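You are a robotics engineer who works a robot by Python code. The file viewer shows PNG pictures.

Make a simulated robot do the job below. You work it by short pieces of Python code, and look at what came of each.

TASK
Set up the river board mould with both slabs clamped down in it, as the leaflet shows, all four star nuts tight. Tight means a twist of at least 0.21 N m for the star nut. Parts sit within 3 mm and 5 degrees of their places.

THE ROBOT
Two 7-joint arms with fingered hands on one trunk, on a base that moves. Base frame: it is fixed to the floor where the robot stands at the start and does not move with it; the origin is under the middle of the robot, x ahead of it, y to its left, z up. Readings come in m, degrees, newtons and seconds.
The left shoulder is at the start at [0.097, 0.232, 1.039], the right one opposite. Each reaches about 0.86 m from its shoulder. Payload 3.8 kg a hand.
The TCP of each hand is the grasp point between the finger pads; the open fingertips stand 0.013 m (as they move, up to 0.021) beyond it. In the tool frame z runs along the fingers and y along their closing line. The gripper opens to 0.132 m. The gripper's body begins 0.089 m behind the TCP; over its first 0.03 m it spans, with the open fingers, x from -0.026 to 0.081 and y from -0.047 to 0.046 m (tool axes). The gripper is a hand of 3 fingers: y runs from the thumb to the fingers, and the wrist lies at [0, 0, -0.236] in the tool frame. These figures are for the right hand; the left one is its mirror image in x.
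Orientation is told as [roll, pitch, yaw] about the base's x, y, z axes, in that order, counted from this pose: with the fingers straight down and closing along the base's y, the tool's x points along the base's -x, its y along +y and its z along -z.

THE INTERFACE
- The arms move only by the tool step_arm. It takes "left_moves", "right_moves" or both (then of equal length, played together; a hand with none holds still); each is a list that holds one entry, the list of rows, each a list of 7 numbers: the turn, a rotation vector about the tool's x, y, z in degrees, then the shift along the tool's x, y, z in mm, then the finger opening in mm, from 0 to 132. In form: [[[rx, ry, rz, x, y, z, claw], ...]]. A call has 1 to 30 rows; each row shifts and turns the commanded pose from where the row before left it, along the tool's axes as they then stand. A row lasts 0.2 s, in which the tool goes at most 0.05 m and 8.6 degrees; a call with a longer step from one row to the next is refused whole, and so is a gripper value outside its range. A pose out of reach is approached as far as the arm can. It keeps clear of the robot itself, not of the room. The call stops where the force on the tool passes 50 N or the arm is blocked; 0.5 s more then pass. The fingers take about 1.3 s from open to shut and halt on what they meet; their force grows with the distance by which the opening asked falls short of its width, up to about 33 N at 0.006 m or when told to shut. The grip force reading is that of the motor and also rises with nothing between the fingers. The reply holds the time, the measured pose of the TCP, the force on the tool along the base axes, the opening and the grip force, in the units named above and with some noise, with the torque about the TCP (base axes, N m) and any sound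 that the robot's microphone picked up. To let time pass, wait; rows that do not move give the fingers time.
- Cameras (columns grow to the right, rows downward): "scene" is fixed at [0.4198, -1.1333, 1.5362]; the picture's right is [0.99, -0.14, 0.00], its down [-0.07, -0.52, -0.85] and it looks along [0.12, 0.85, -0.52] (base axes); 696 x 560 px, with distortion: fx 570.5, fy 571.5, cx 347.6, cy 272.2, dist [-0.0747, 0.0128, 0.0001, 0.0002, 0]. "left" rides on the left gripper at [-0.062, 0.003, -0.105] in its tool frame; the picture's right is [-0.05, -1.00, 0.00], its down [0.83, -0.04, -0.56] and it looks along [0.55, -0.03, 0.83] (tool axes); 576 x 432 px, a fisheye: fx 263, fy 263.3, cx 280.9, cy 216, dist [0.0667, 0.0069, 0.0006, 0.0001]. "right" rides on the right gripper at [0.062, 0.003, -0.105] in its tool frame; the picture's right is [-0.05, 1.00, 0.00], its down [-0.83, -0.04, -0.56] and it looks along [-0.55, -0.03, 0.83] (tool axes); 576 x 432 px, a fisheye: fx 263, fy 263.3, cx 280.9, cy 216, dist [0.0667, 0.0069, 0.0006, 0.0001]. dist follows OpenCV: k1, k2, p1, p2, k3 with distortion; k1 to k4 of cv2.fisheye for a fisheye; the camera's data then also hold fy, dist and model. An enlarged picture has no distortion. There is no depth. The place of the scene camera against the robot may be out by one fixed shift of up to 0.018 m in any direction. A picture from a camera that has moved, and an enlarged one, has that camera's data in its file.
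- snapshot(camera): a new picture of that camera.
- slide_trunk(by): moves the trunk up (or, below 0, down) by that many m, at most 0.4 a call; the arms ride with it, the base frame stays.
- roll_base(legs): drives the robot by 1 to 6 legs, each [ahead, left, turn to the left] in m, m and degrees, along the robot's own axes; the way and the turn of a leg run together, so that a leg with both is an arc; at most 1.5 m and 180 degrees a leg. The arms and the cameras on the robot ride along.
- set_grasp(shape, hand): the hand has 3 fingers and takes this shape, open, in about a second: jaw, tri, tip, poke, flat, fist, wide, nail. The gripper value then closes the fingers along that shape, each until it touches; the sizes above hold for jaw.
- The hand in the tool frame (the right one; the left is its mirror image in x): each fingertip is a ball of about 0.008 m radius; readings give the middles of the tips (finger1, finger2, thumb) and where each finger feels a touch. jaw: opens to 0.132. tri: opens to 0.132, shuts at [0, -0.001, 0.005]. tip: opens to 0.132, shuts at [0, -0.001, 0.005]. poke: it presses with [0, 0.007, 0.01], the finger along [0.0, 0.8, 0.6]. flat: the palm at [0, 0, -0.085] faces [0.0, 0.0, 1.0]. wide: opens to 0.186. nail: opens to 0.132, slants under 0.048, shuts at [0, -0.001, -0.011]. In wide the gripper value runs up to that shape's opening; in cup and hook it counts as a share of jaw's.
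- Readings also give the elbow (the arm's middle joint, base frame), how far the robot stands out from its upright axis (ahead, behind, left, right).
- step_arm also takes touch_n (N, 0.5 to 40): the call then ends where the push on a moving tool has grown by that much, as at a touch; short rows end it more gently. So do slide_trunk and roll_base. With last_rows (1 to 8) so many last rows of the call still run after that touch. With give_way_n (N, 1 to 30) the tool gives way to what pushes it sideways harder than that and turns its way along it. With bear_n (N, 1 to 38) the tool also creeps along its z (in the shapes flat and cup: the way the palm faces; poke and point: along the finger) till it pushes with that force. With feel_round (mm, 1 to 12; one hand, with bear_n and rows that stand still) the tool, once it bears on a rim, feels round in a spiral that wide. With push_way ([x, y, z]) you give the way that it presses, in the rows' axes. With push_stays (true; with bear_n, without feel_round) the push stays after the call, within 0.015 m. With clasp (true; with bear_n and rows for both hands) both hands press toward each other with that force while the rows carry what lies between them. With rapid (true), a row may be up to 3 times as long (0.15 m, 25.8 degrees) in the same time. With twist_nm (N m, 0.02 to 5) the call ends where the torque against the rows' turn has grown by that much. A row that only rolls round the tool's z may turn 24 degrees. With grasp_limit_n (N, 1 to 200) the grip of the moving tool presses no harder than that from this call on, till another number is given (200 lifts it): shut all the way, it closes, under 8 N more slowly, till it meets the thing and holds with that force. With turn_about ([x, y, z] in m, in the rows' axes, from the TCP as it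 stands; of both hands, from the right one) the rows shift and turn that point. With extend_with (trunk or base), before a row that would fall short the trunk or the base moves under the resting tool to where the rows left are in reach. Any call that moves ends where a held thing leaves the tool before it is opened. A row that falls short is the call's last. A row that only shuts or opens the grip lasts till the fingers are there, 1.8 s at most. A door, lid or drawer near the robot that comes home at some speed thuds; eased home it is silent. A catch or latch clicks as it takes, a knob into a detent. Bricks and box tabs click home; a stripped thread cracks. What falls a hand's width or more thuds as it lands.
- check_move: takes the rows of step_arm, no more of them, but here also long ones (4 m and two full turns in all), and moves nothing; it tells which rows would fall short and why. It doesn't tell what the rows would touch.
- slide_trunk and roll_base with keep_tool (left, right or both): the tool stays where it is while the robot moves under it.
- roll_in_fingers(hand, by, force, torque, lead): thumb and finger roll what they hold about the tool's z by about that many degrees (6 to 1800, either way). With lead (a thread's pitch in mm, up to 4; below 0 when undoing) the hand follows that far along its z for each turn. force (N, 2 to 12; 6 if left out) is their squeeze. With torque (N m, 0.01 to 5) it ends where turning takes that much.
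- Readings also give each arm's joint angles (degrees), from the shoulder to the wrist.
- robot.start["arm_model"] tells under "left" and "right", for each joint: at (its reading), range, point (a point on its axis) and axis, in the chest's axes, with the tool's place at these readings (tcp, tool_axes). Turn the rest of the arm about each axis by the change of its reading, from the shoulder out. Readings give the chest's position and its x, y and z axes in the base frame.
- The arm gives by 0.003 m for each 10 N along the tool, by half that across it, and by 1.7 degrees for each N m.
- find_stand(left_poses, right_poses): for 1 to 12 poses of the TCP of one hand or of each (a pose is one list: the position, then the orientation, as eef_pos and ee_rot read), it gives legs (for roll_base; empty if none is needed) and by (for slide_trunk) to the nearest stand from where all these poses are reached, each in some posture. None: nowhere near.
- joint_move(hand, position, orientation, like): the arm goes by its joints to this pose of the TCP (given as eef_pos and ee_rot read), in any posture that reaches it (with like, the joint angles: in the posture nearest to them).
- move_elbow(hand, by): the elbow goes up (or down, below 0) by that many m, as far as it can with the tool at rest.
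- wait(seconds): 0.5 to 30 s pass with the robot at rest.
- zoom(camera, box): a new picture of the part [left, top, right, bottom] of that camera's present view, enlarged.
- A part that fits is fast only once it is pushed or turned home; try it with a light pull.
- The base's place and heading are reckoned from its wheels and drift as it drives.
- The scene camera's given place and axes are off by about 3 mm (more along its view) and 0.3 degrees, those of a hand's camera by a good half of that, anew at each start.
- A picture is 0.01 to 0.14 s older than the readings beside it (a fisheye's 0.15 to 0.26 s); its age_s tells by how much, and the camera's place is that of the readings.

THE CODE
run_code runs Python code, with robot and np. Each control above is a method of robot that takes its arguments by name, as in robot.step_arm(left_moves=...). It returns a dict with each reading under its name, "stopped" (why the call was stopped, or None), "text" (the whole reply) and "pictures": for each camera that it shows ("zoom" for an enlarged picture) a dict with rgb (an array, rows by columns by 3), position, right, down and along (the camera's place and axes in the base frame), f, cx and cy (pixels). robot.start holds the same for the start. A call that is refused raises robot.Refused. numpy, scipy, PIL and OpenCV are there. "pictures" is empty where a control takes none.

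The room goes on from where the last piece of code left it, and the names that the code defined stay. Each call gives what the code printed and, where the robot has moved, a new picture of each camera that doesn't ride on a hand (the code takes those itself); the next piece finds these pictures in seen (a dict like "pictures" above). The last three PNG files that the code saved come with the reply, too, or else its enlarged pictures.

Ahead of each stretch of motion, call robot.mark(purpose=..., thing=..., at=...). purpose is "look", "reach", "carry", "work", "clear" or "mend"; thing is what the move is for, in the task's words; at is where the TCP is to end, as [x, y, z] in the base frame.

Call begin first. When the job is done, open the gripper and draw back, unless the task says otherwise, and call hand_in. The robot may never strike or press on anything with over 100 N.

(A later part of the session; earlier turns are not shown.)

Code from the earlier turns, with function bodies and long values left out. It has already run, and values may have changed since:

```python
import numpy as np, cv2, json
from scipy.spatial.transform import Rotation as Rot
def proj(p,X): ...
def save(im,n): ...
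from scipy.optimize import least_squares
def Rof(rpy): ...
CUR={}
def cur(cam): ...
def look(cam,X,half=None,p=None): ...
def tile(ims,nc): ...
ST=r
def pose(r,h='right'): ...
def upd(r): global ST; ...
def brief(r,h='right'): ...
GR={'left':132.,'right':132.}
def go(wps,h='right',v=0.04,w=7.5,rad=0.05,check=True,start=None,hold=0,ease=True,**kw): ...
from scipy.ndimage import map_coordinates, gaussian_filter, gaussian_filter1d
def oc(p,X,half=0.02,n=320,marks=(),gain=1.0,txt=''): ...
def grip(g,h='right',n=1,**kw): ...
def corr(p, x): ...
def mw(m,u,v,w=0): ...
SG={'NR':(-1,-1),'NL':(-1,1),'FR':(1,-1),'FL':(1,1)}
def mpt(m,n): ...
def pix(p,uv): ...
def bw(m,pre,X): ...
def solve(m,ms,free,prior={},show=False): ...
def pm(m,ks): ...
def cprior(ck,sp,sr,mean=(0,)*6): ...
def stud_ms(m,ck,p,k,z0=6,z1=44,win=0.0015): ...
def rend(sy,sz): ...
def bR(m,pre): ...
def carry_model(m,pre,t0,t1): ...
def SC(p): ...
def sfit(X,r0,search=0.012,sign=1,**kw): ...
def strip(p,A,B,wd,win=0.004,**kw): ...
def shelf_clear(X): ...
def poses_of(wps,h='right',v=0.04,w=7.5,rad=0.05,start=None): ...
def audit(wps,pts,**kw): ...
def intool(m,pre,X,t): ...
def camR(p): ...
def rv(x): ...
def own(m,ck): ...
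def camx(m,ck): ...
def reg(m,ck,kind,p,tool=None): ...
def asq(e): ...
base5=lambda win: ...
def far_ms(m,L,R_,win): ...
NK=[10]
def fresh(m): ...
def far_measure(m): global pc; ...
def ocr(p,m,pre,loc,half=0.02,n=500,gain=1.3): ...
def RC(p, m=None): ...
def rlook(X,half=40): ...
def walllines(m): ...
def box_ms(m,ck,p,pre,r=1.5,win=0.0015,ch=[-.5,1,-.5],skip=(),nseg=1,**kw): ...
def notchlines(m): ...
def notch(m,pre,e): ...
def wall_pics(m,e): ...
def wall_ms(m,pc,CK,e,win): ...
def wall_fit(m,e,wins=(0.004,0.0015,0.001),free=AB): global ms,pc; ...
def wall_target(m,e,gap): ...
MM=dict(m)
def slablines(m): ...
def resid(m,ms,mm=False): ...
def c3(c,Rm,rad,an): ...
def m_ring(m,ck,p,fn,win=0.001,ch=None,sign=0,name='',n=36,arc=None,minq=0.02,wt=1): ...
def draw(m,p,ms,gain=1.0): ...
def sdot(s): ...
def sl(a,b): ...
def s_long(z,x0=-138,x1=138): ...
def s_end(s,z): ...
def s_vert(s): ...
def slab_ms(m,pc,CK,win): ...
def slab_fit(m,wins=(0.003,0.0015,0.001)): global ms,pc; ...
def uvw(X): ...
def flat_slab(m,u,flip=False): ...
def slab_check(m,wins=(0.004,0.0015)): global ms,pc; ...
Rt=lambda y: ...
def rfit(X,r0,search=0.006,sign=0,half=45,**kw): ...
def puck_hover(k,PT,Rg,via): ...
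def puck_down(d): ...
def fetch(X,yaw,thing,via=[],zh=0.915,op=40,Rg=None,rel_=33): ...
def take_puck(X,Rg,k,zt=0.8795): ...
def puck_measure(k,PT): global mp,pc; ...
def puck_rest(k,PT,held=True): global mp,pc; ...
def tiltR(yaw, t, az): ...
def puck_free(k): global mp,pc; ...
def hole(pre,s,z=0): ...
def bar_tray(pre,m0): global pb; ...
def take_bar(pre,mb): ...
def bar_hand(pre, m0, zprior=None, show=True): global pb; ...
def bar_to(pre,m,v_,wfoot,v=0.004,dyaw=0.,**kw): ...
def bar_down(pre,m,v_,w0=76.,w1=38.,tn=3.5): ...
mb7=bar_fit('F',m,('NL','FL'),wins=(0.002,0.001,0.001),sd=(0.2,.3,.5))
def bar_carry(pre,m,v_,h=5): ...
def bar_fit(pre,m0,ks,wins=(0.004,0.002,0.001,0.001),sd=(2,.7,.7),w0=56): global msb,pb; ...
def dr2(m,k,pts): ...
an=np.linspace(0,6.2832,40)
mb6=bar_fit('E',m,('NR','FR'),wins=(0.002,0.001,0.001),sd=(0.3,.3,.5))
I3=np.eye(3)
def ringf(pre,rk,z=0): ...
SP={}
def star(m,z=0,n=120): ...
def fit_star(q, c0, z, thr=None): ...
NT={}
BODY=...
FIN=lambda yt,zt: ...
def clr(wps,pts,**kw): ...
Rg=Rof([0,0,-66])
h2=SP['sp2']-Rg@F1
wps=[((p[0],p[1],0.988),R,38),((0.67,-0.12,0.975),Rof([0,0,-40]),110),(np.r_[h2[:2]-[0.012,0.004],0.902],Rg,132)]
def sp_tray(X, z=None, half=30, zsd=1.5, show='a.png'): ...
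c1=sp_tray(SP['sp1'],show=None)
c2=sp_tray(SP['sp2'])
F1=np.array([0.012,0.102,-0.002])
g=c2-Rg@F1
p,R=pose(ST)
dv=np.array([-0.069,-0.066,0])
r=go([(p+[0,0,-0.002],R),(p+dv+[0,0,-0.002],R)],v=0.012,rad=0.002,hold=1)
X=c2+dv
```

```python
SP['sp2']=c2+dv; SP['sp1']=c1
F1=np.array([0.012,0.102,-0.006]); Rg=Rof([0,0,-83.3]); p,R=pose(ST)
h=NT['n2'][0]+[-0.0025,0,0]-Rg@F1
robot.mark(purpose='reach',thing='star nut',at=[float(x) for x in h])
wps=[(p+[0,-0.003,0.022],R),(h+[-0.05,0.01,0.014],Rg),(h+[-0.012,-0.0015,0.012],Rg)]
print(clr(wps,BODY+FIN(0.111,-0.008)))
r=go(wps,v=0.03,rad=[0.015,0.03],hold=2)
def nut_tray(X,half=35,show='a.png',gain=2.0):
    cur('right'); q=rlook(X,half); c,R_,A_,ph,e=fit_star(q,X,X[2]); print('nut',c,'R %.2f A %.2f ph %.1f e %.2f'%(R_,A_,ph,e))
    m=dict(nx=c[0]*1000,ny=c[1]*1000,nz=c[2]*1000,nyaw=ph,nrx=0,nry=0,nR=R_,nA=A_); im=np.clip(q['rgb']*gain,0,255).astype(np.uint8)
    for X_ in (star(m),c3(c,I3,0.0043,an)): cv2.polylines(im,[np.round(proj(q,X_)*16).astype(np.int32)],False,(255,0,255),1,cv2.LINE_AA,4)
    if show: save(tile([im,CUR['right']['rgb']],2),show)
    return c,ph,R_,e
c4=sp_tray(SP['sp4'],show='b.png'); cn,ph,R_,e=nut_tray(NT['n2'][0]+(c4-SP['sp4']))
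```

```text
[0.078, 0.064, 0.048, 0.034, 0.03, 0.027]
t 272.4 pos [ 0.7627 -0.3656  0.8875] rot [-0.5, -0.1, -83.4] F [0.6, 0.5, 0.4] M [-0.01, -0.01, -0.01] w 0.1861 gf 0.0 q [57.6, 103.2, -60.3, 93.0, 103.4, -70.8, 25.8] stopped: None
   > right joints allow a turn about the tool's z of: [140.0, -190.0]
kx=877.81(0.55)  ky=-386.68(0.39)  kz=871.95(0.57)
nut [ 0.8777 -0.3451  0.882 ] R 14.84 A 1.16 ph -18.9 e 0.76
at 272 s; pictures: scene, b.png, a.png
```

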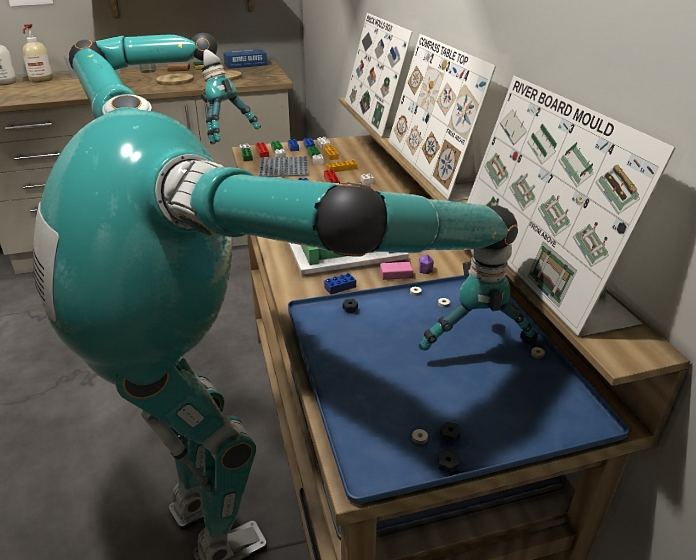

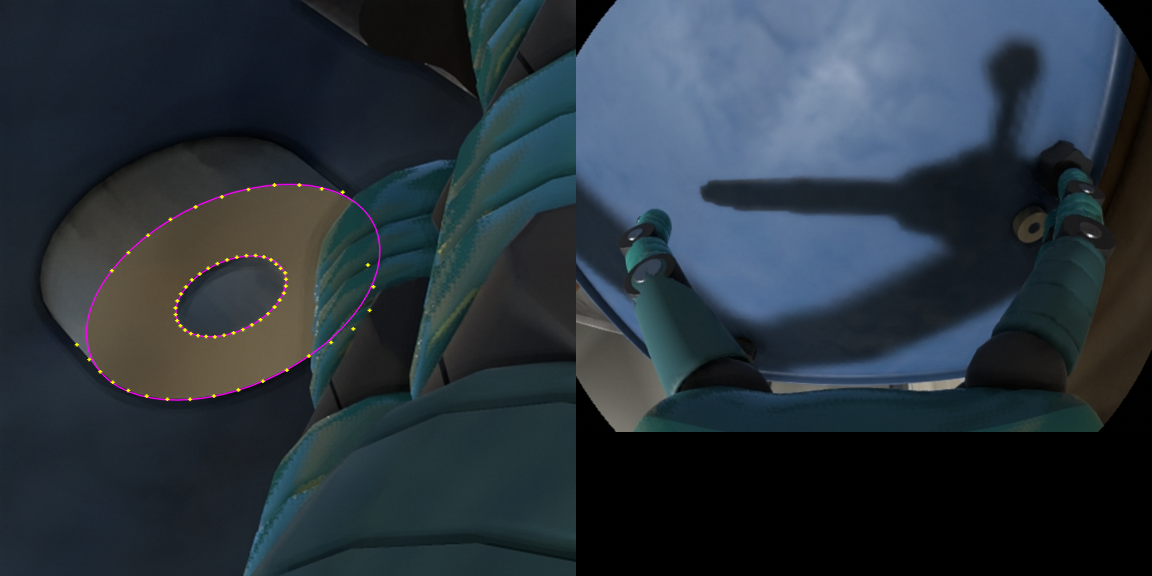

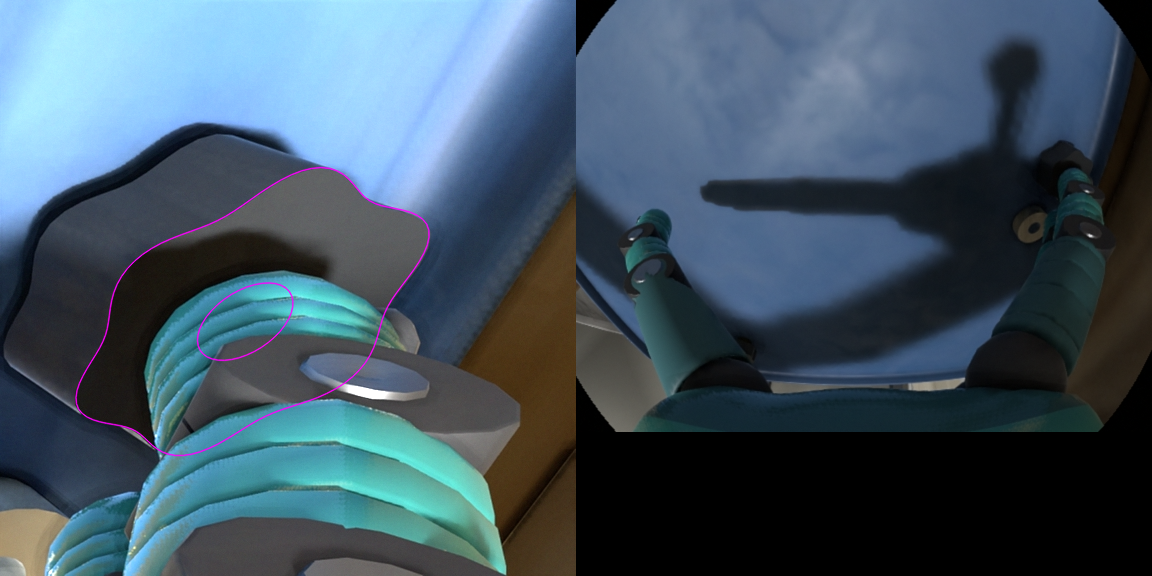

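```python
g=cn-Rg@F1
r=go([(g+[0,0,0.007],Rg),(g+[0,0,-0.0015],Rg)],v=0.006,rad=0.004,touch_n=2.5,hold=1)
assert not r['stopped'] or pose(ST)[0][2]<g[2]+0.003
p,R=pose(ST); dv=np.array([-0.105,0.016,0])
robot.mark(purpose='work',thing='star nut',at=[float(x) for x in p+dv])
r=go([(p+dv*0.15,R)],v=0.005,hold=0,ease=False)
cur('right'); X=cn+dv*0.15
save(tile([look('right',X,40,RC(CUR['right']))['rgb'],np.clip(look('scene',X,25)['rgb']*2.0,0,255).astype(np.uint8)],2),'b.png')
```

```text
t 274.4 pos [ 0.7799 -0.3718  0.8752] rot [0.7, 0.2, -83.4] F [0.0, 0.0, 1.0] M [0.01, -0.21, 0.02] w 0.1861 gf 0.0 q [56.9, 100.8, -60.4, 88.8, 102.8, -69.3, 23.5] stopped: stopped in row 7 (right hand): the force on the tool changed by as much as was asked; the commanded pose now lies on the row's line, as far along as the tool got
   > right_touch: [[0.01, 0.1028, -0.0071], -, -]
   > right joints allow a turn about the tool's z of: [150.0, -190.0]
   > stopped in row 7 (right hand): the force on the tool changed by as much as was asked; the commanded pose now lies on the row's line, as far along as the tool got
t 275.8 pos [ 0.7652 -0.3683  0.8764] rot [0.8, 0.3, -83.4] F [0.9, 0.5, 2.4] M [0.05, -0.21, 0.0] w 0.1861 gf 0.1 q [55.7, 103.2, -60.5, 93.2, 103.1, -67.4, 25.5] stopped: None
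   > right_touch: [[0.0114, 0.1034, -0.0066], -, -]
   > right joints allow a turn about the tool's z of: [140.0, -190.0]
at 276 s; pictures: scene, b.png
```

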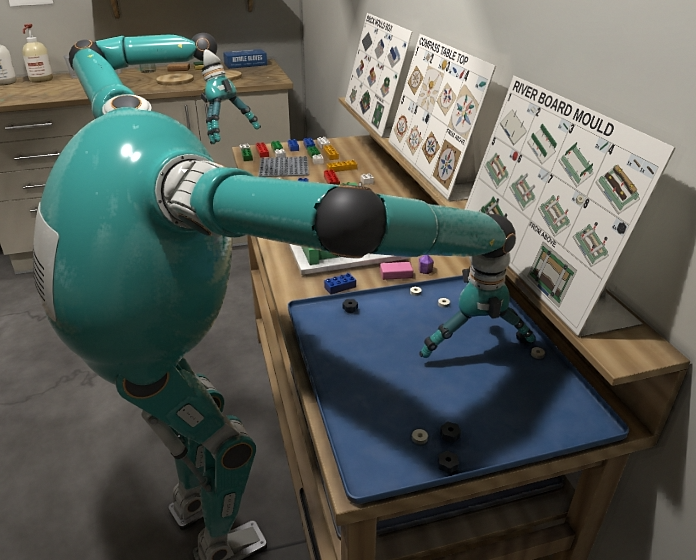

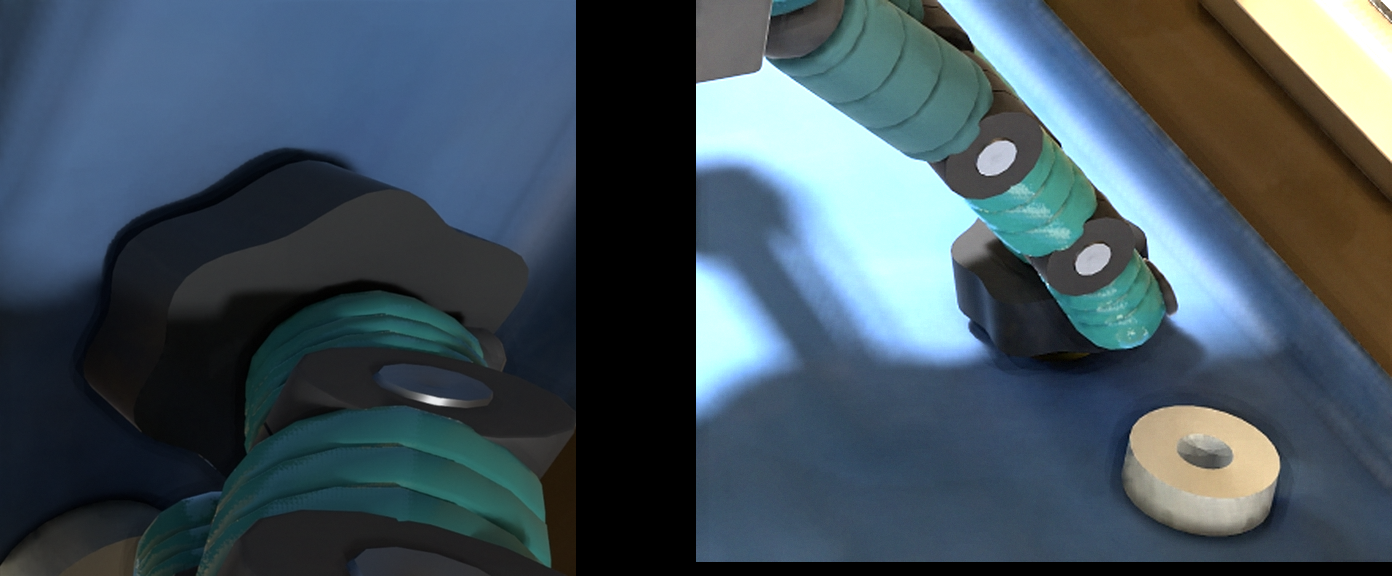

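```python
p,R=pose(ST)
r=go([(p+dv*0.85,R)],v=0.012,hold=0)
NT['n2']=(cn+dv,ph)
p,R=pose(ST); g=c4-Rg@F1
robot.mark(purpose='reach',thing='white spacer',at=[float(x) for x in g])
wps=[(p+[0,0,0.012],Rg),(g+[-0.025,0.0,0.02],Rg),(g+[0,0,0.009],Rg)]
print(clr(wps,BODY+FIN(0.111,-0.008)))
r=go(wps,v=0.025,rad=[0.008,0.02],hold=0)
r=go([(g+[0,0,-0.0015],Rg)],v=0.005,touch_n=2,hold=1)
cur('right'); save(tile([look('right',c4,40,RC(CUR['right']))['rgb'],np.clip(look('scene',c4+[-0.04,0.02,0],50)['rgb']*2.0,0,255).astype(np.uint8)],2),'b.png')
```

```text
t 278.1 pos [ 0.6751 -0.3535  0.8767] rot [0.5, 0.2, -83.5] F [0.1, 0.4, 0.1] M [-0.01, -0.03, 0.01] w 0.1861 gf 0.2 q [50.6, 115.8, -62.5, 115.7, 102.5, -56.8, 36.0] stopped: None
   > right joints allow a turn about the tool's z of: [130.0, -200.0]
[0.077, 0.054, 0.034, 0.032, 0.02]
t 279.9 pos [ 0.7771 -0.4108  0.8733] rot [-0.2, -0.1, -83.4] F [-0.9, 0.0, -0.3] M [0.04, -0.02, -0.01] w 0.1861 gf 0.0 q [52.9, 102.8, -60.0, 84.9, 106.2, -68.3, 16.5] stopped: None
   > right joints allow a turn about the tool's z of: [150.0, -180.0]
t 281.2 pos [ 0.7786 -0.4102  0.8641] rot [0.2, -0.1, -82.9] F [0.9, 0.1, 1.3] M [0.03, -0.16, -0.01] w 0.1858 gf 0.0 q [52.3, 102.2, -60.2, 84.8, 105.7, -67.0, 16.2] stopped: None
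   > right_touch: [[0.0104, 0.1039, -0.0071], -, -]
   > right joints allow a turn about the tool's z of: [150.0, -180.0]
at 281 s; pictures: scene, b.png
```

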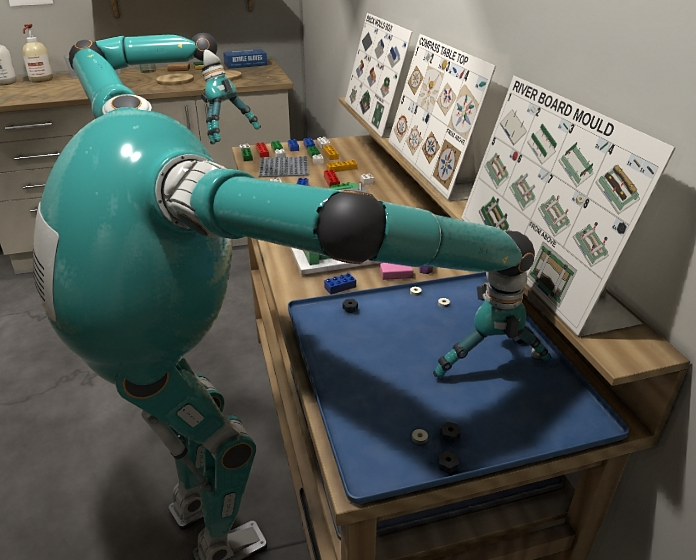

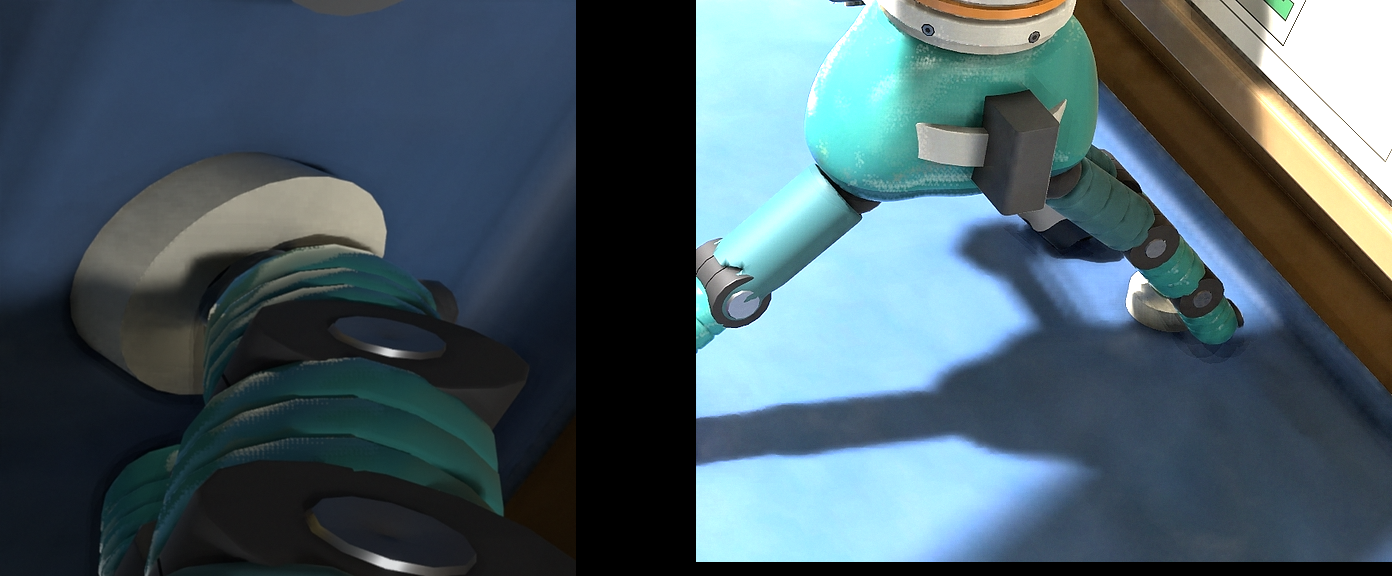

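```python
cur('right'); q=rlook((0.85,-0.34,0.875),55)
save(tile([oc(q,(0.85,-0.34,0.882),0.05,576,[(0.85,-0.34,0.882)],2.0),CUR['right']['rgb']],2),'b.png')
```

```text
at 281 s; pictures: b.png
```

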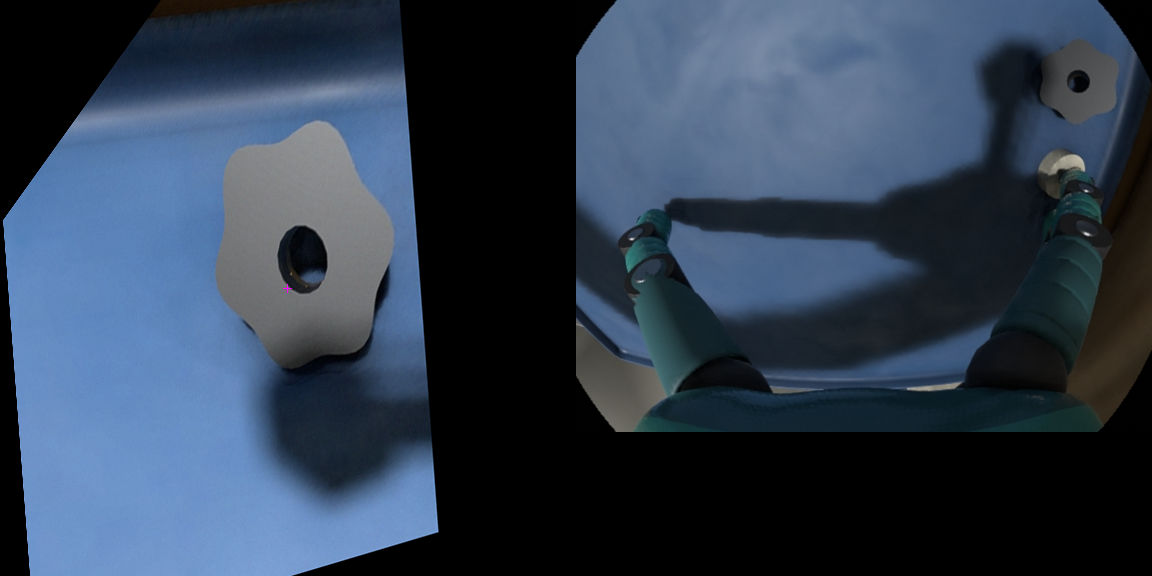

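```python
PN2=rlook((0.853,-0.343,0.878),45); PN2t=pose(ST)
p,R=pose(ST); dv=np.array([-0.103,-0.028,0])
robot.mark(purpose='work',thing='white spacer',at=[float(x) for x in p+dv])
r=go([(p+[0,0,-0.0007],R),(p+dv+[0,0,-0.0007],R)],v=0.012,rad=0.002,hold=1)
cur('right'); X=c4+dv; cur('scene')
save(tile([look('right',X,40,RC(CUR['right']))['rgb'],np.clip(look('scene',(0.853,-0.343,0.875),20)['rgb']*2.0,0,255).astype(np.uint8),PN2['rgb']],3),'b.png')
```

```text
t 284.1 pos [ 0.6744 -0.4389  0.8653] rot [0.6, 0.1, -82.9] F [0.9, -1.3, 2.8] M [0.05, -0.32, 0.06] w 0.1855 gf 0.2 q [43.0, 120.9, -67.7, 107.4, 113.1, -48.1, 15.7] stopped: None
   > right_touch: [[0.011, 0.1021, -0.0076], -, -]
   > right joints allow a turn about the tool's z of: [160.0, -190.0]
at 284 s; pictures: scene
```

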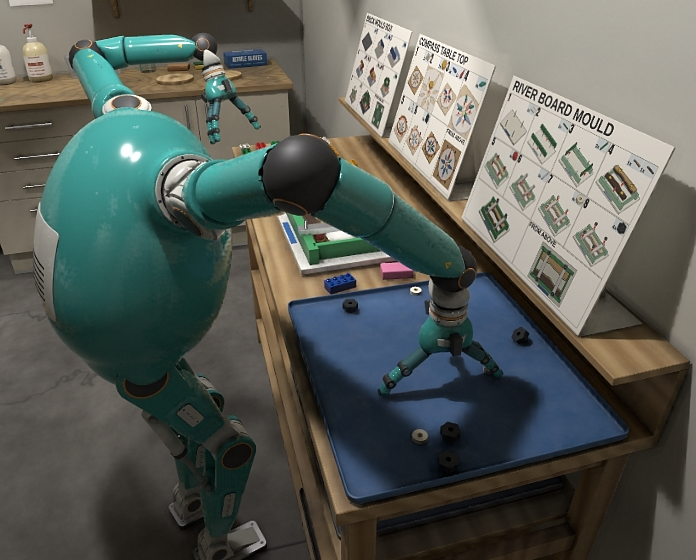

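```python
SP['sp4']=c4+dv
def star3(m,z=0,a=None):
    a=np.linspace(0,2*np.pi,121) if a is None else a; r=14.8+1.16*np.cos(6*(a-np.radians(m['nph']))); return nw(m,np.c_[r*np.cos(a),r*np.sin(a),np.full(len(a),z)])
def nR(m): return Rot.from_rotvec([m['nrx'],m['nry'],0],degrees=True).as_matrix()
def nw(m,X): return (np.array([m['nx'],m['ny'],m['nz']])+np.array(X,float)@nR(m).T)/1000
def star_pts(m,q,p,z=0,win=0.0015,n=72,minq=0.015,vis=None):
    a=np.linspace(0,2*np.pi,n,endpoint=False); uv=proj(q,star3(m,z,a)); tg=proj(q,star3(m,z,a+0.005))-uv; tg/=np.linalg.norm(tg,axis=1,keepdims=True); nn=np.stack([-tg[:,1],tg[:,0]],1)
    H,W=p['rgb'].shape[:2]; dep=(nw(m,[0,0,0])-q['position'])@q['along']; wp=max(3,win*q['f']/dep); rr=np.arange(-wp,wp+.01,0.25)
    S_=np.log(pix(p,uv[:,None,None,:]+nn[:,None,None,:]*rr[None,:,None,None]+tg[:,None,None,:]*np.array([-1.5,0,1.5])[None,None,:,None]).mean(2)+12)
    g=np.linalg.norm(np.gradient(gaussian_filter1d(S_,3,axis=1),axis=1),axis=2)*4; g=g*np.exp(-0.5*(rr/wp)**2); k=np.argmax(g,1)
    ok=(k>0)&(k<len(rr)-1)&(g[np.arange(n),k]>minq)&(uv[:,0]>4)&(uv[:,0]<W-4)&(uv[:,1]>4)&(uv[:,1]<H-4)
    if vis is not None: ok&=vis(a)
    return dict(a=a[ok],uv=(uv+nn*rr[k][:,None])[ok],nn=nn[ok],z=z,q=q,p=p,s=q['f']/dep/1000)
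def nut_solve(m,pics,prior,wins=(0.003,0.0015,0.0008,0.0008),low=True):
    for win in wins:
        E=[]
        for q in pics:
            E.append(star_pts(m,q,q,0,win)); cl=nR(m).T@(q['position']-nw(m,[0,0,0])); az=np.arctan2(cl[1],cl[0])
            if low and np.hypot(cl[0],cl[1])>0.3*cl[2]: E.append(star_pts(m,q,q,-12,win,vis=lambda a:np.cos(a-az)>0.45))
        ks=list(prior)
        def f(x):
            mm=dict(m); mm.update(zip(ks,x)); r=np.concatenate([((proj(e['q'],star3(mm,e['z'],e['a']))-e['uv'])*e['nn']).sum(1)/e['s']/0.15 for e in E if len(e['a'])]); r=np.sign(r)*np.sqrt(np.log1p(r*r))*0.6
            return np.r_[r,[(mm[k]-v[0])/v[1] for k,v in prior.items()]]
        s=least_squares(f,[m[k] for k in ks]); m=dict(m); m.update(zip(ks,map(float,s.x))); m['_sd']=dict(zip(ks,np.sqrt(np.diag(np.linalg.inv(s.jac.T@s.jac)))))
    m['_E']=E; pm(m,ks); return m
def nut_draw(m,q,gain=2.,size=None):
    im=np.clip(q['rgb']*float(gain),0,255).astype(np.uint8)
    for X_ in (star3(m),star3(m,-12),nw(m,np.c_[4.3*np.cos(an),4.3*np.sin(an),0*an]),nw(m,np.c_[10*np.cos(an),10*np.sin(an),0*an-18])): cv2.polylines(im,[np.round(proj(q,X_)*16).astype(np.int32)],False,(255,0,255),1,cv2.LINE_AA,4)
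    for e in m.get('_E',[]):
        if e['q'] is q:
            for u in e['uv']: cv2.circle(im,tuple(int(round(x*16)) for x in u),20,(255,255,0),-1,cv2.LINE_AA,4)
    return cv2.resize(im,size) if size else im
qs=SC(look('scene',(0.855,-0.341,0.876),18)); qs2=dict(qs); qs2['position']=qs['position']+(c4-np.array([0.88046,-0.38527,0.8715]))
m=dict(nx=851.,ny=-342.5,nz=879.5,nrx=0.,nry=-48.,nph=-15.)
best=None
for ph0 in (-25,-10,5,20):
    m['nph']=ph0; mm=nut_solve(m,[PN2],dict(nx=(851,5),ny=(-342,5),nz=(880,1),nrx=(0,5),nry=(-48,3),nph=(ph0,20)),wins=(0.004,0.002,0.001),low=False)
    if best is None or mm['_sd']['nph']<best['_sd']['nph']: best=mm
mn2=nut_solve(best,[PN2,qs2],dict(nx=(851,5),ny=(-342,5),nz=(880,3),nrx=(0,15),nry=(-48,15),nph=(best['nph'],20)))
print(nR(mn2)[:,2], star3(mn2,-12)[:,2].min(), nw(mn2,np.c_[10*np.cos(an),10*np.sin(an),0*an-18])[:,2].min())
save(tile([nut_draw(mn2,PN2,1.5),nut_draw(mn2,qs2,2.5)],2),'b.png')
```

```text
nx=854.59(0.21)  ny=-342.61(0.06)  nz=882.17(0.20)  nrx=-2.29(1.98)  nry=-46.60(1.57)  nph=-18.24(0.83)
nx=854.58(0.19)  ny=-342.62(0.06)  nz=882.18(0.17)  nrx=-2.13(1.97)  nry=-46.78(1.56)  nph=-18.21(0.83)
nx=852.71(0.40)  ny=-342.69(0.17)  nz=880.66(0.43)  nrx=-0.15(4.01)  nry=-47.77(2.57)  nph=10.37(1.35)
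nx=854.45(0.36)  ny=-343.08(0.11)  nz=881.27(0.34)  nrx=-0.33(3.08)  nry=-48.50(2.55)  nph=35.93(1.25)
nx=855.28(0.06)  ny=-342.51(0.05)  nz=881.70(0.06)  nrx=-2.59(0.33)  nry=-45.33(0.46)  nph=-18.15(0.34)
[-0.7109  0.0405  0.7021] 0.8621928014899898 0.8619451731573031
at 284 s; pictures: b.png
```

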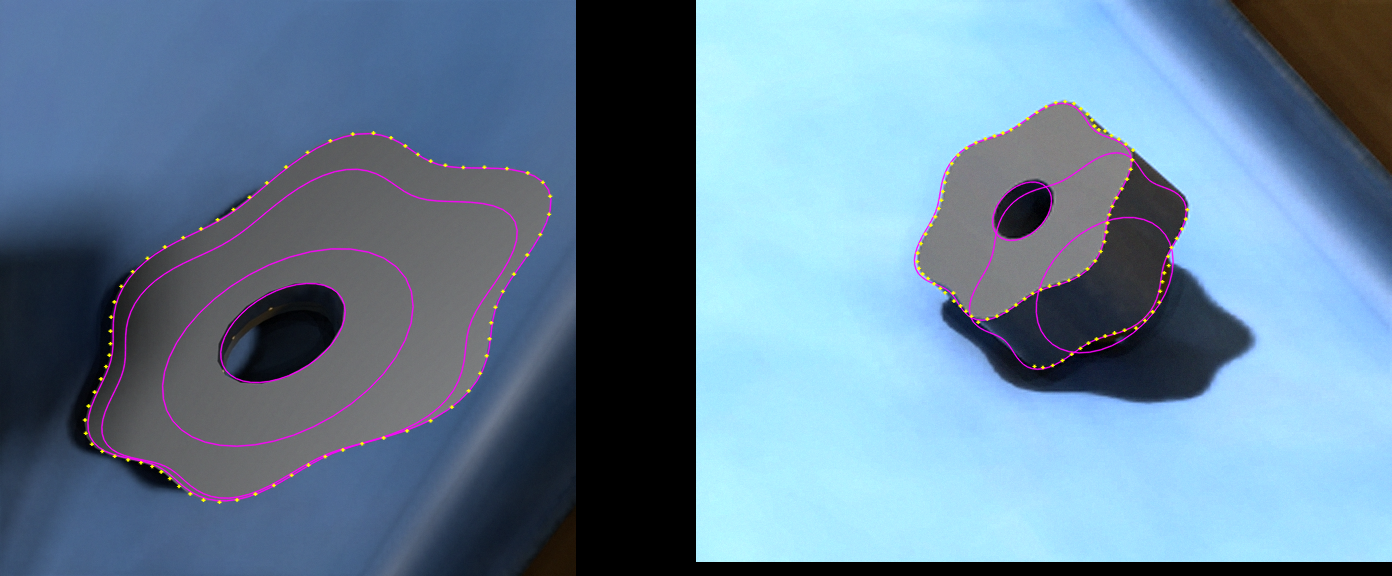

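```python
p,R=pose(ST); X=SP['sp4']; Rg=Rof([0,0,-83])
robot.mark(purpose='reach',thing='white spacer',at=[float(X[0]),float(X[1]),0.872])
r=go([(p+[0,0,0.012],Rg),(p+[0.04,0.01,0.04],Rg)],v=0.025,rad=0.01)
r=upd(robot.set_grasp(shape='nail',hand='right')); GR['right']=132; print(r['right_fingertips'])
p,R=pose(ST)
r=go([((p+np.r_[X[:2],0.905])/2,Rg,85),(np.r_[X[:2],0.90],Rg,36)],v=0.012,rad=0.02,hold=2); print(r['right_fingertips'])
c=sp_tray(X)
```

```text
t 285.3 pos [ 0.7158 -0.4285  0.9023] rot [-0.7, -0.1, -83.3] F [-0.3, 0.4, 0.2] M [0.03, -0.02, 0.0] w 0.1851 gf 0.0 q [46.5, 117.1, -60.3, 99.2, 113.7, -61.5, 15.8] stopped: None
   > right joints allow a turn about the tool's z of: [150.0, -180.0]
[[0.0113, 0.0752, 0.0047], [-0.0118, 0.0753, 0.0047], [0.0001, -0.076, 0.0038]]
t 288.5 pos [ 0.7756 -0.4157  0.9018] rot [0.2, 0.0, -82.9] F [0.4, -0.6, 0.4] M [0.04, -0.01, 0.01] w 0.0422 gf 0.0 q [50.4, 106.0, -55.0, 86.1, 108.0, -70.7, 15.1] stopped: None
   > right joints allow a turn about the tool's z of: [150.0, -180.0]
[[0.0126, 0.0238, -0.0111], [-0.012, 0.0244, -0.0107], [0.0009, -0.0324, -0.0085]]
kx=775.15(0.05)  ky=-415.48(0.20)  kz=870.81(0.44)
at 289 s; pictures: scene, a.png
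```

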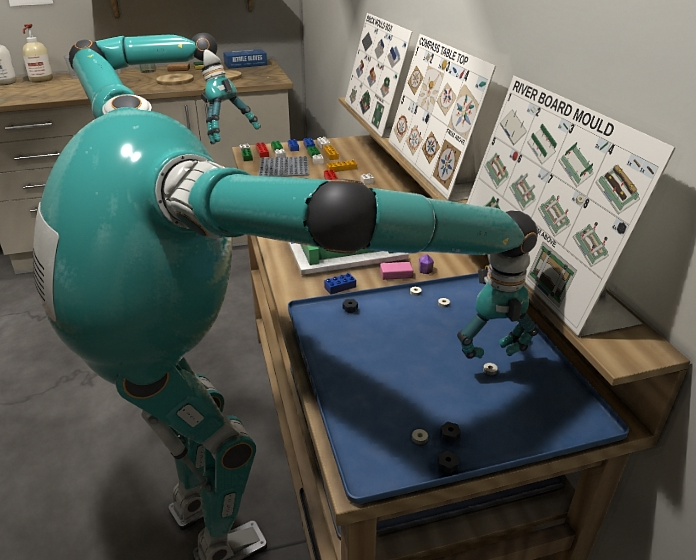

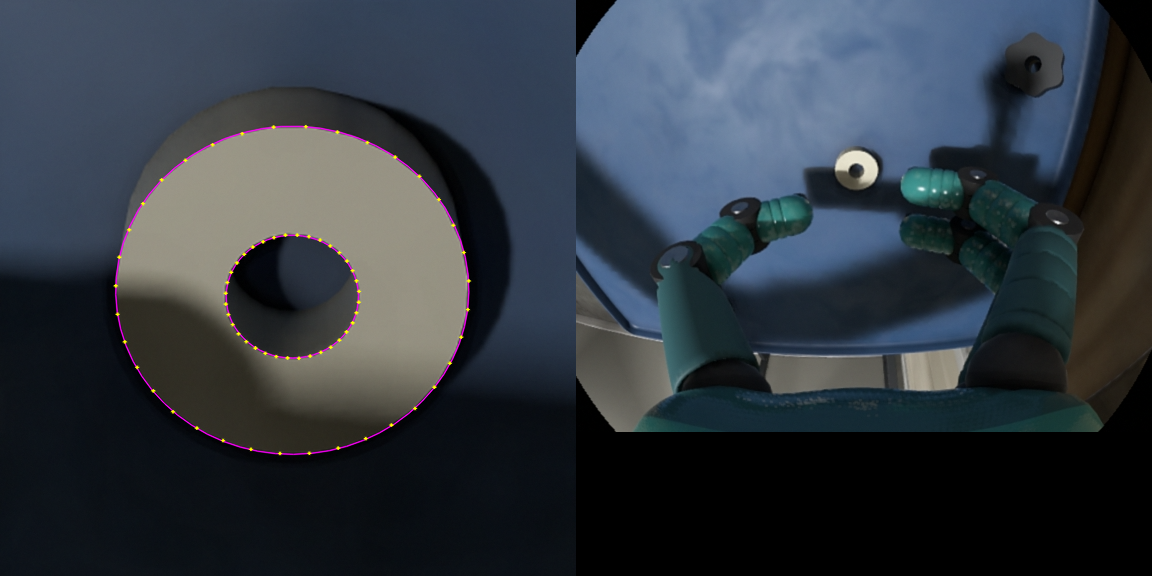

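```python
g=np.r_[c[:2],0.863]-Rg@[0,-0.001,0]
r=go([(g+[0,0,0.016],Rg,33),(g+[0,0,-0.008],Rg,33)],v=0.006,rad=0.004,touch_n=2.5); print(r['right_fingertips'])
cur('right'); a=rlook(c,55); b=look('scene',c,25)
save(tile([a['rgb'],b['rgb']],2),'a.png')
```

```text
t 291.3 pos [ 0.7744 -0.4152  0.862 ] rot [0.2, 0.0, -82.9] F [-1.2, -0.4, 0.4] M [0.01, 0.02, 0.01] w 0.0334 gf 0.1 q [47.7, 102.6, -56.2, 85.0, 106.1, -66.3, 15.5] stopped: stopped in row 10 (right hand): the force on the tool changed by as much as was asked; the commanded pose now lies on the row's line, as far along as the tool got
   > right_touch: [-, -, [-0.0003, -0.0258, -0.003]]
   > right joints allow a turn about the tool's z of: [150.0, -180.0]
   > stopped in row 10 (right hand): the force on the tool changed by as much as was asked; the commanded pose now lies on the row's line, as far along as the tool got
[[0.0117, 0.0254, -0.0114], [-0.0121, 0.0251, -0.0107], [0.0001, -0.0262, -0.012]]
at 291 s; pictures: scene, a.png
```

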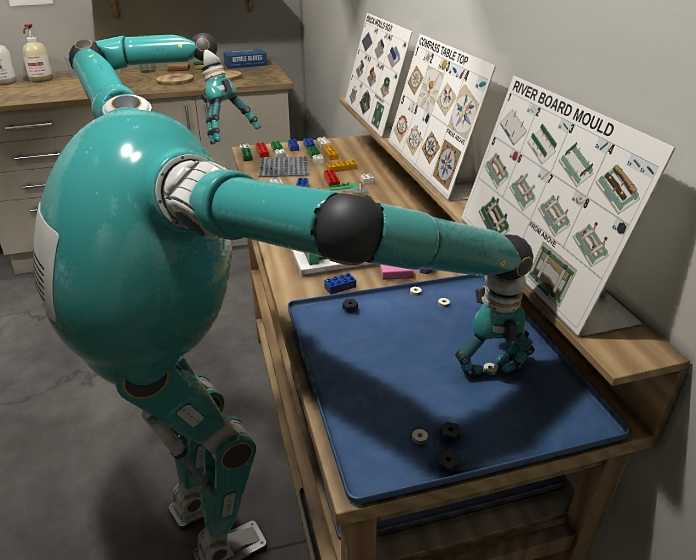

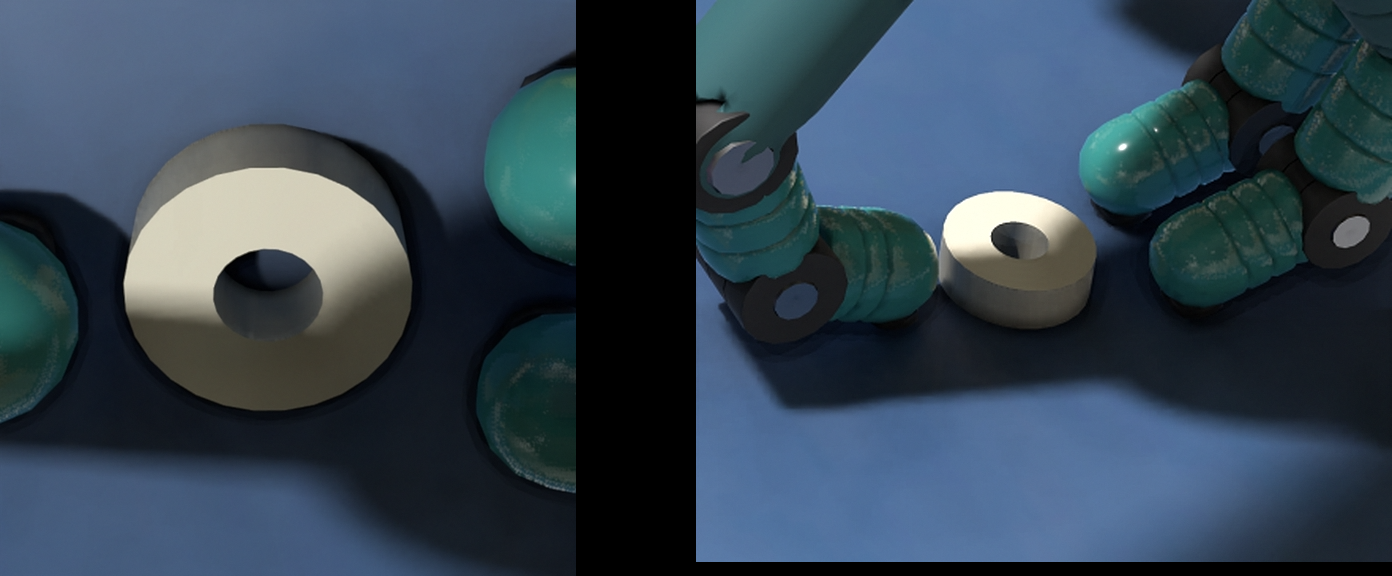

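```python
r=grip(0,n=2,grasp_limit_n=6,bear_n=3)
robot.mark(purpose='carry',thing='white spacer',at=[float(x) for x in mw(MM,95,90,55)])
p,R=pose(ST); r=go([(p+[0,0,0.016],R)],v=0.007,hold=1); print(r['right_fingertips'])
def sp_hand(PS=None,show='a.png',extra=[]):
    # held spacer, from the right camera alone; returns top centre and axis in the tool frame
    t=pose(ST); m=dict(MM); NK[0]+=1; R_='R%d'%NK[0]; reg(m,R_,'right',cur('right')); rc_=RC(CUR['right'])
    X=t[0]+t[1]@(PS if PS is not None else np.array([0,0,-0.011])); p=look('right',X,50,rc_)
    m.update(kx=X[0]*1000,ky=X[1]*1000,kz=X[2]*1000,kyaw=0.,krx=0.,kry=0.,ro=12.,ri=4.5,kH=8.)
    az=np.degrees(np.arctan2(*(rc_['position']-X)[[1,0]])); o=X*1000
    for it,win in enumerate((0.004,0.002,0.001,0.0007,0.0007)):
        ms=m_ring(m,R_,p,ringf('k','ro'),win,None,-1,'o',n=48)+m_ring(m,R_,p,ringf('k','ri'),min(win,0.002),None,1,'i')
        if it>1: ms+=m_ring(m,R_,p,ringf('k','ro',-8),0.0015 if it==2 else win,[1,0,-1],-1,'b',arc=(az-45,az+45),minq=0.01)
        m=solve(m,ms,[],{'kx':(o[0],3),'ky':(o[1],3),'kz':(o[2],3),'krx':(0,0.1 if it<2 else 5),'kry':(0,0.1 if it<2 else 5)})
    pm(m,['kx','ky','kz','krx','kry']); PS=t[1].T@(bw(m,'k',[0,0,0])-t[0]); print('in tool',PS*1000,'axis',t[1].T@bR(m,'k')[:,2])
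    if show: save(tile([draw(m,p,ms,1.0)]+extra,2),show)
    return m,PS
mk,PS=sp_hand(extra=[look('scene',pose(ST)[0],25)['rgb']]); tk=pose(ST)
```

```text
t 292.9 pos [ 0.7748 -0.4149  0.8615] rot [0.3, 0.1, -82.8] F [0.4, 0.5, 3.1] M [0.02, -0.02, 0.01] w 0.0152 gf 5.5 q [47.6, 102.5, -56.2, 85.1, 106.0, -66.1, 15.6] stopped: None
   > right_touch: [[0.0072, 0.01, -0.0059], [-0.0086, 0.0099, -0.0069], [-0.0002, -0.0119, -0.0104]]
   > right joints allow a turn about the tool's z of: [150.0, -180.0]
   tips [[0.0117, 0.0134, -0.0115], [-0.0115, 0.0141, -0.0113], [-0.0003, -0.0186, -0.0122]]
t 294.0 pos [ 0.7753 -0.4151  0.876 ] rot [0.2, 0.2, -83.0] F [0.0, -0.6, -1.1] M [-0.01, -0.02, -0.02] w 0.015 gf 6.0 q [48.3, 103.8, -55.4, 85.4, 106.7, -67.8, 15.4] stopped: None
   > right_touch: [[0.0084, 0.0078, -0.0081], [-0.0068, 0.0095, -0.0078], [0.0004, -0.0118, -0.0114]]
   > right joints allow a turn about the tool's z of: [150.0, -180.0]
[[0.0117, 0.0134, -0.0115], [-0.0115, 0.0141, -0.0113], [0.0004, -0.0178, -0.0114]]
kx=775.39(0.05)  ky=-415.20(0.16)  kz=886.47(0.30)  krx=-0.58(0.54)  kry=2.48(0.86)
in tool [ -0.0725   0.118  -10.4682] axis [ 0.0083  0.0477 -0.9988]
at 294 s; pictures: scene, a.png
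```

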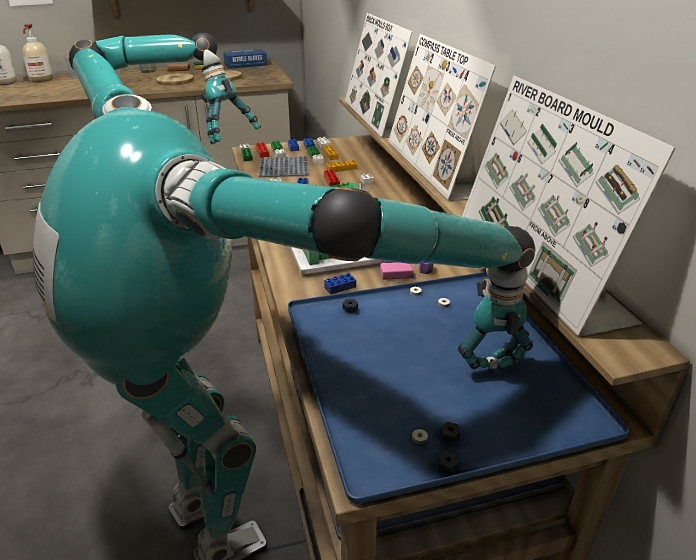

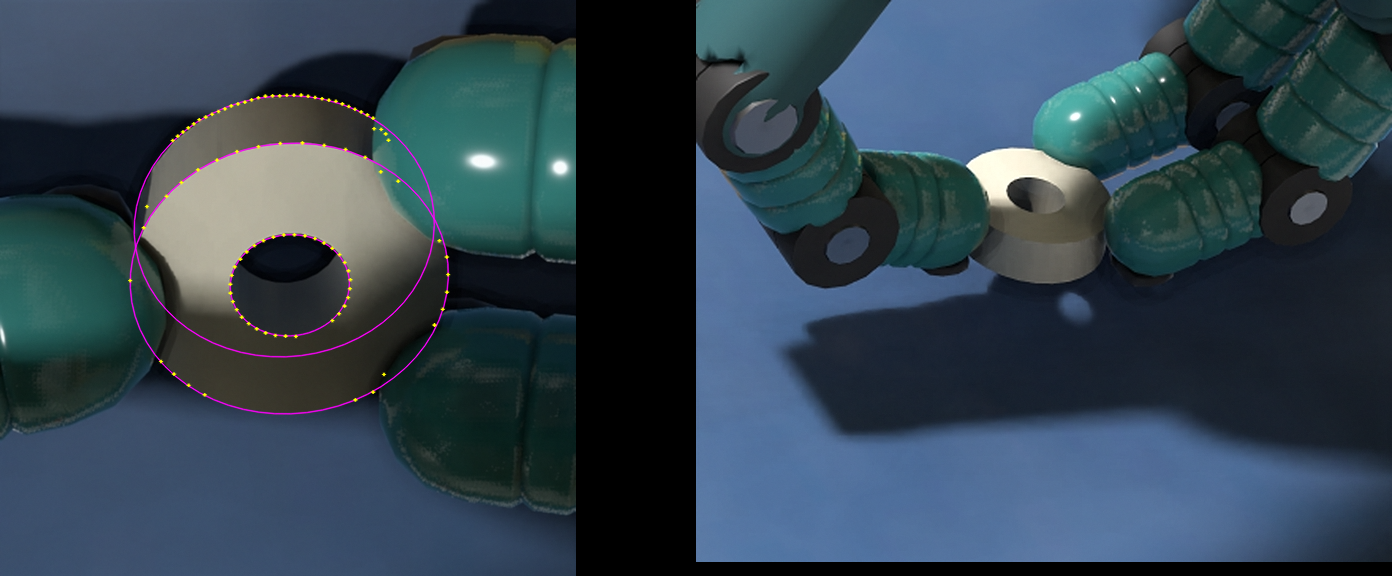

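```python
for pre,mm in (('F',mb7),('E',mb6)):
    MM.update({pre+k:mm[pre+k] for k in ('x','y','yaw')}); MM.update({pre+'z':934.,pre+'rx':0.,pre+'ry':0.,pre+'L':226.,pre+'W':28.,pre+'H':14.})
MM['hr']=5.; MM['hs']=190.
def sp_hover(k,PS,yaw,via,h=6):
    Rg=Rof([0,0,yaw]); tp=mpt(MM,'s'+k)+[0,0,(h+8)/1000]-Rg@PS
    return go(via+[(np.r_[tp[:2],0.985],Rg),(tp,Rg)],v=0.042,rad=[0.03]+[0.06]*(len(via)-1)+[0.018],hold=3)
def ref_ms(m,R_,pr,k,win):
    # mould features in the right camera's pictures
    ms=[]; bar='F' if SG[k][1]>0 else 'E'
    for p in pr:
        ms+=[dict(e,wt=0.7) for e in box_ms(m,R_,p,bar,0.3,win,None)]
        ms+=[dict(e,wt=0.5) for e in box_ms(m,R_,p,'B' if SG[k][0]>0 else 'A',1.5,win,skip=('x--','x+-','y--','y+-'))]
    return ms
def sp_fit(k,m0,PS,show=True):
    global pk,msk
    t=pose(ST); m=dict(MM); L,R_,prr=fresh(m); prr.update(cprior(R_,1.8,.15)); rc_=RC(CUR['right']); X=t[0]+t[1]@PS; o=X*1000
    m.update(kx=o[0],ky=o[1],kz=o[2],kyaw=0.,krx=m0['krx'],kry=m0['kry'],ro=12.,ri=4.5,kH=8.)
    S_=mpt(m,'s'+k); dist=np.linalg.norm(S_-CUR['left']['position'])
    pk={'R':look('right',X,50,rc_),'L':look('left',S_,max(12,7/dist)),'Rw':look('right',mw(m,SG[k][0]*95-15,SG[k][1]*90,50),110,rc_)}
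    az=np.degrees(np.arctan2(*(rc_['position']-X)[[1,0]])); azl=np.degrees(np.arctan2(*(CUR['left']['position']-X)[[1,0]]))
    for it,win in enumerate((0.004,0.003,0.0015,0.001,0.0007)):
        w2=min(win,0.002)
        ms=m_ring(m,R_,pk['R'],ringf('k','ro'),w2,None,-1,'o',n=48)+m_ring(m,R_,pk['R'],ringf('k','ri'),w2,None,1,'i')
        if it>0: ms+=m_ring(m,R_,pk['R'],ringf('k','ro',-8),0.001,[1,0,-1],0,'b',arc=(az-45,az+45),minq=0.01)
        ms+=ref_ms(m,R_,[pk['Rw']],k,win)
        if it>0:
            wb=uvw(bw(m,'k',[0,0,-8]))[2]
            ms+=m_ring(m,L,pk['L'],ringf('k','ro'),w2,None,-1,'o',n=48)+m_ring(m,L,pk['L'],ringf('k','ri'),min(w2,0.001),None,1,'i')
            if it>1: ms+=m_ring(m,L,pk['L'],ringf('k','ro',-8),0.001,None,0,'b',arc=(azl-60,azl+60))
            if wb>68: ms+=stud_ms(m,L,pk['L'],k,57,min(70,wb-7),0.0008)
        m=solve(m,ms,[],{**prr,'kx':(o[0],3),'ky':(o[1],3),'kz':(o[2],3),'krx':(m0['krx'],0.1 if it<2 else 2),'kry':(m0['kry'],0.1 if it<2 else 2)})
    pm(m,['kx','ky','kz','krx','kry']); pm(m,prr); msk=ms; m['_R']=R_
    d=S_-bw(m,'k',[0,0,-8]); print('foot to stud tip (mm)',d*1000)
    ims=[draw(m,p,ms,1.0) for p in pk.values()]
    for i in (0,2): cv2.polylines(ims[i],[np.round(proj(corr(list(pk.values())[i],camx(m,R_)),c3(mw(m,SG[k][0]*95,SG[k][1]*90,54),I3,0.004,an))*16).astype(np.int32)],False,(0,255,255),1,cv2.LINE_AA,4)
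    if show: save(tile(ims,3),'a.png')
    return m,d
p,R=pose(ST)
r=sp_hover('FL',PS,8,[(p+[-0.02,0.01,0.05],R),((0.68,-0.15,0.985),Rof([0,0,-40]))])
if r: mk2,d=sp_fit('FL',carry_model(mk,'k',tk,pose(ST)),PS)
```

```text
t 298.7 pos [0.6529 0.2592 0.955 ] rot [-0.1, 0.4, 7.7] F [-0.9, 0.6, -0.7] M [-0.02, -0.02, 0.0] w 0.0152 gf 6.1 q [106.7, 11.3, -63.0, 39.2, 81.5, -96.0, -22.0] stopped: None
   > right_touch: [[0.0077, 0.0095, -0.0069], [-0.0085, 0.0077, -0.0093], [0.0001, -0.0123, -0.0108]]
   > right joints allow a turn about the tool's z of: [190.0, -150.0]
kx=654.50(0.25)  ky=258.95(0.14)  kz=966.63(0.54)  krx=-1.35(0.52)  kry=0.36(0.36)
L61.x=-0.01(0.47)  L61.y=-0.10(0.43)  L61.z=-0.11(0.44)  L61.a=0.01(0.07)  L61.b=0.03(0.06)  L61.c=-0.02(0.05)  R61.x=1.08(0.23)  R61.y=-0.15(0.13)  R61.z=1.12(0.54)  R61.a=-0.04(0.15)  R61.b=0.02(0.14)  R61.c=0.07(0.11)
foot to stud tip (mm) [-2.3962  0.1568 -3.7696]
at 299 s; pictures: scene, a.png
```

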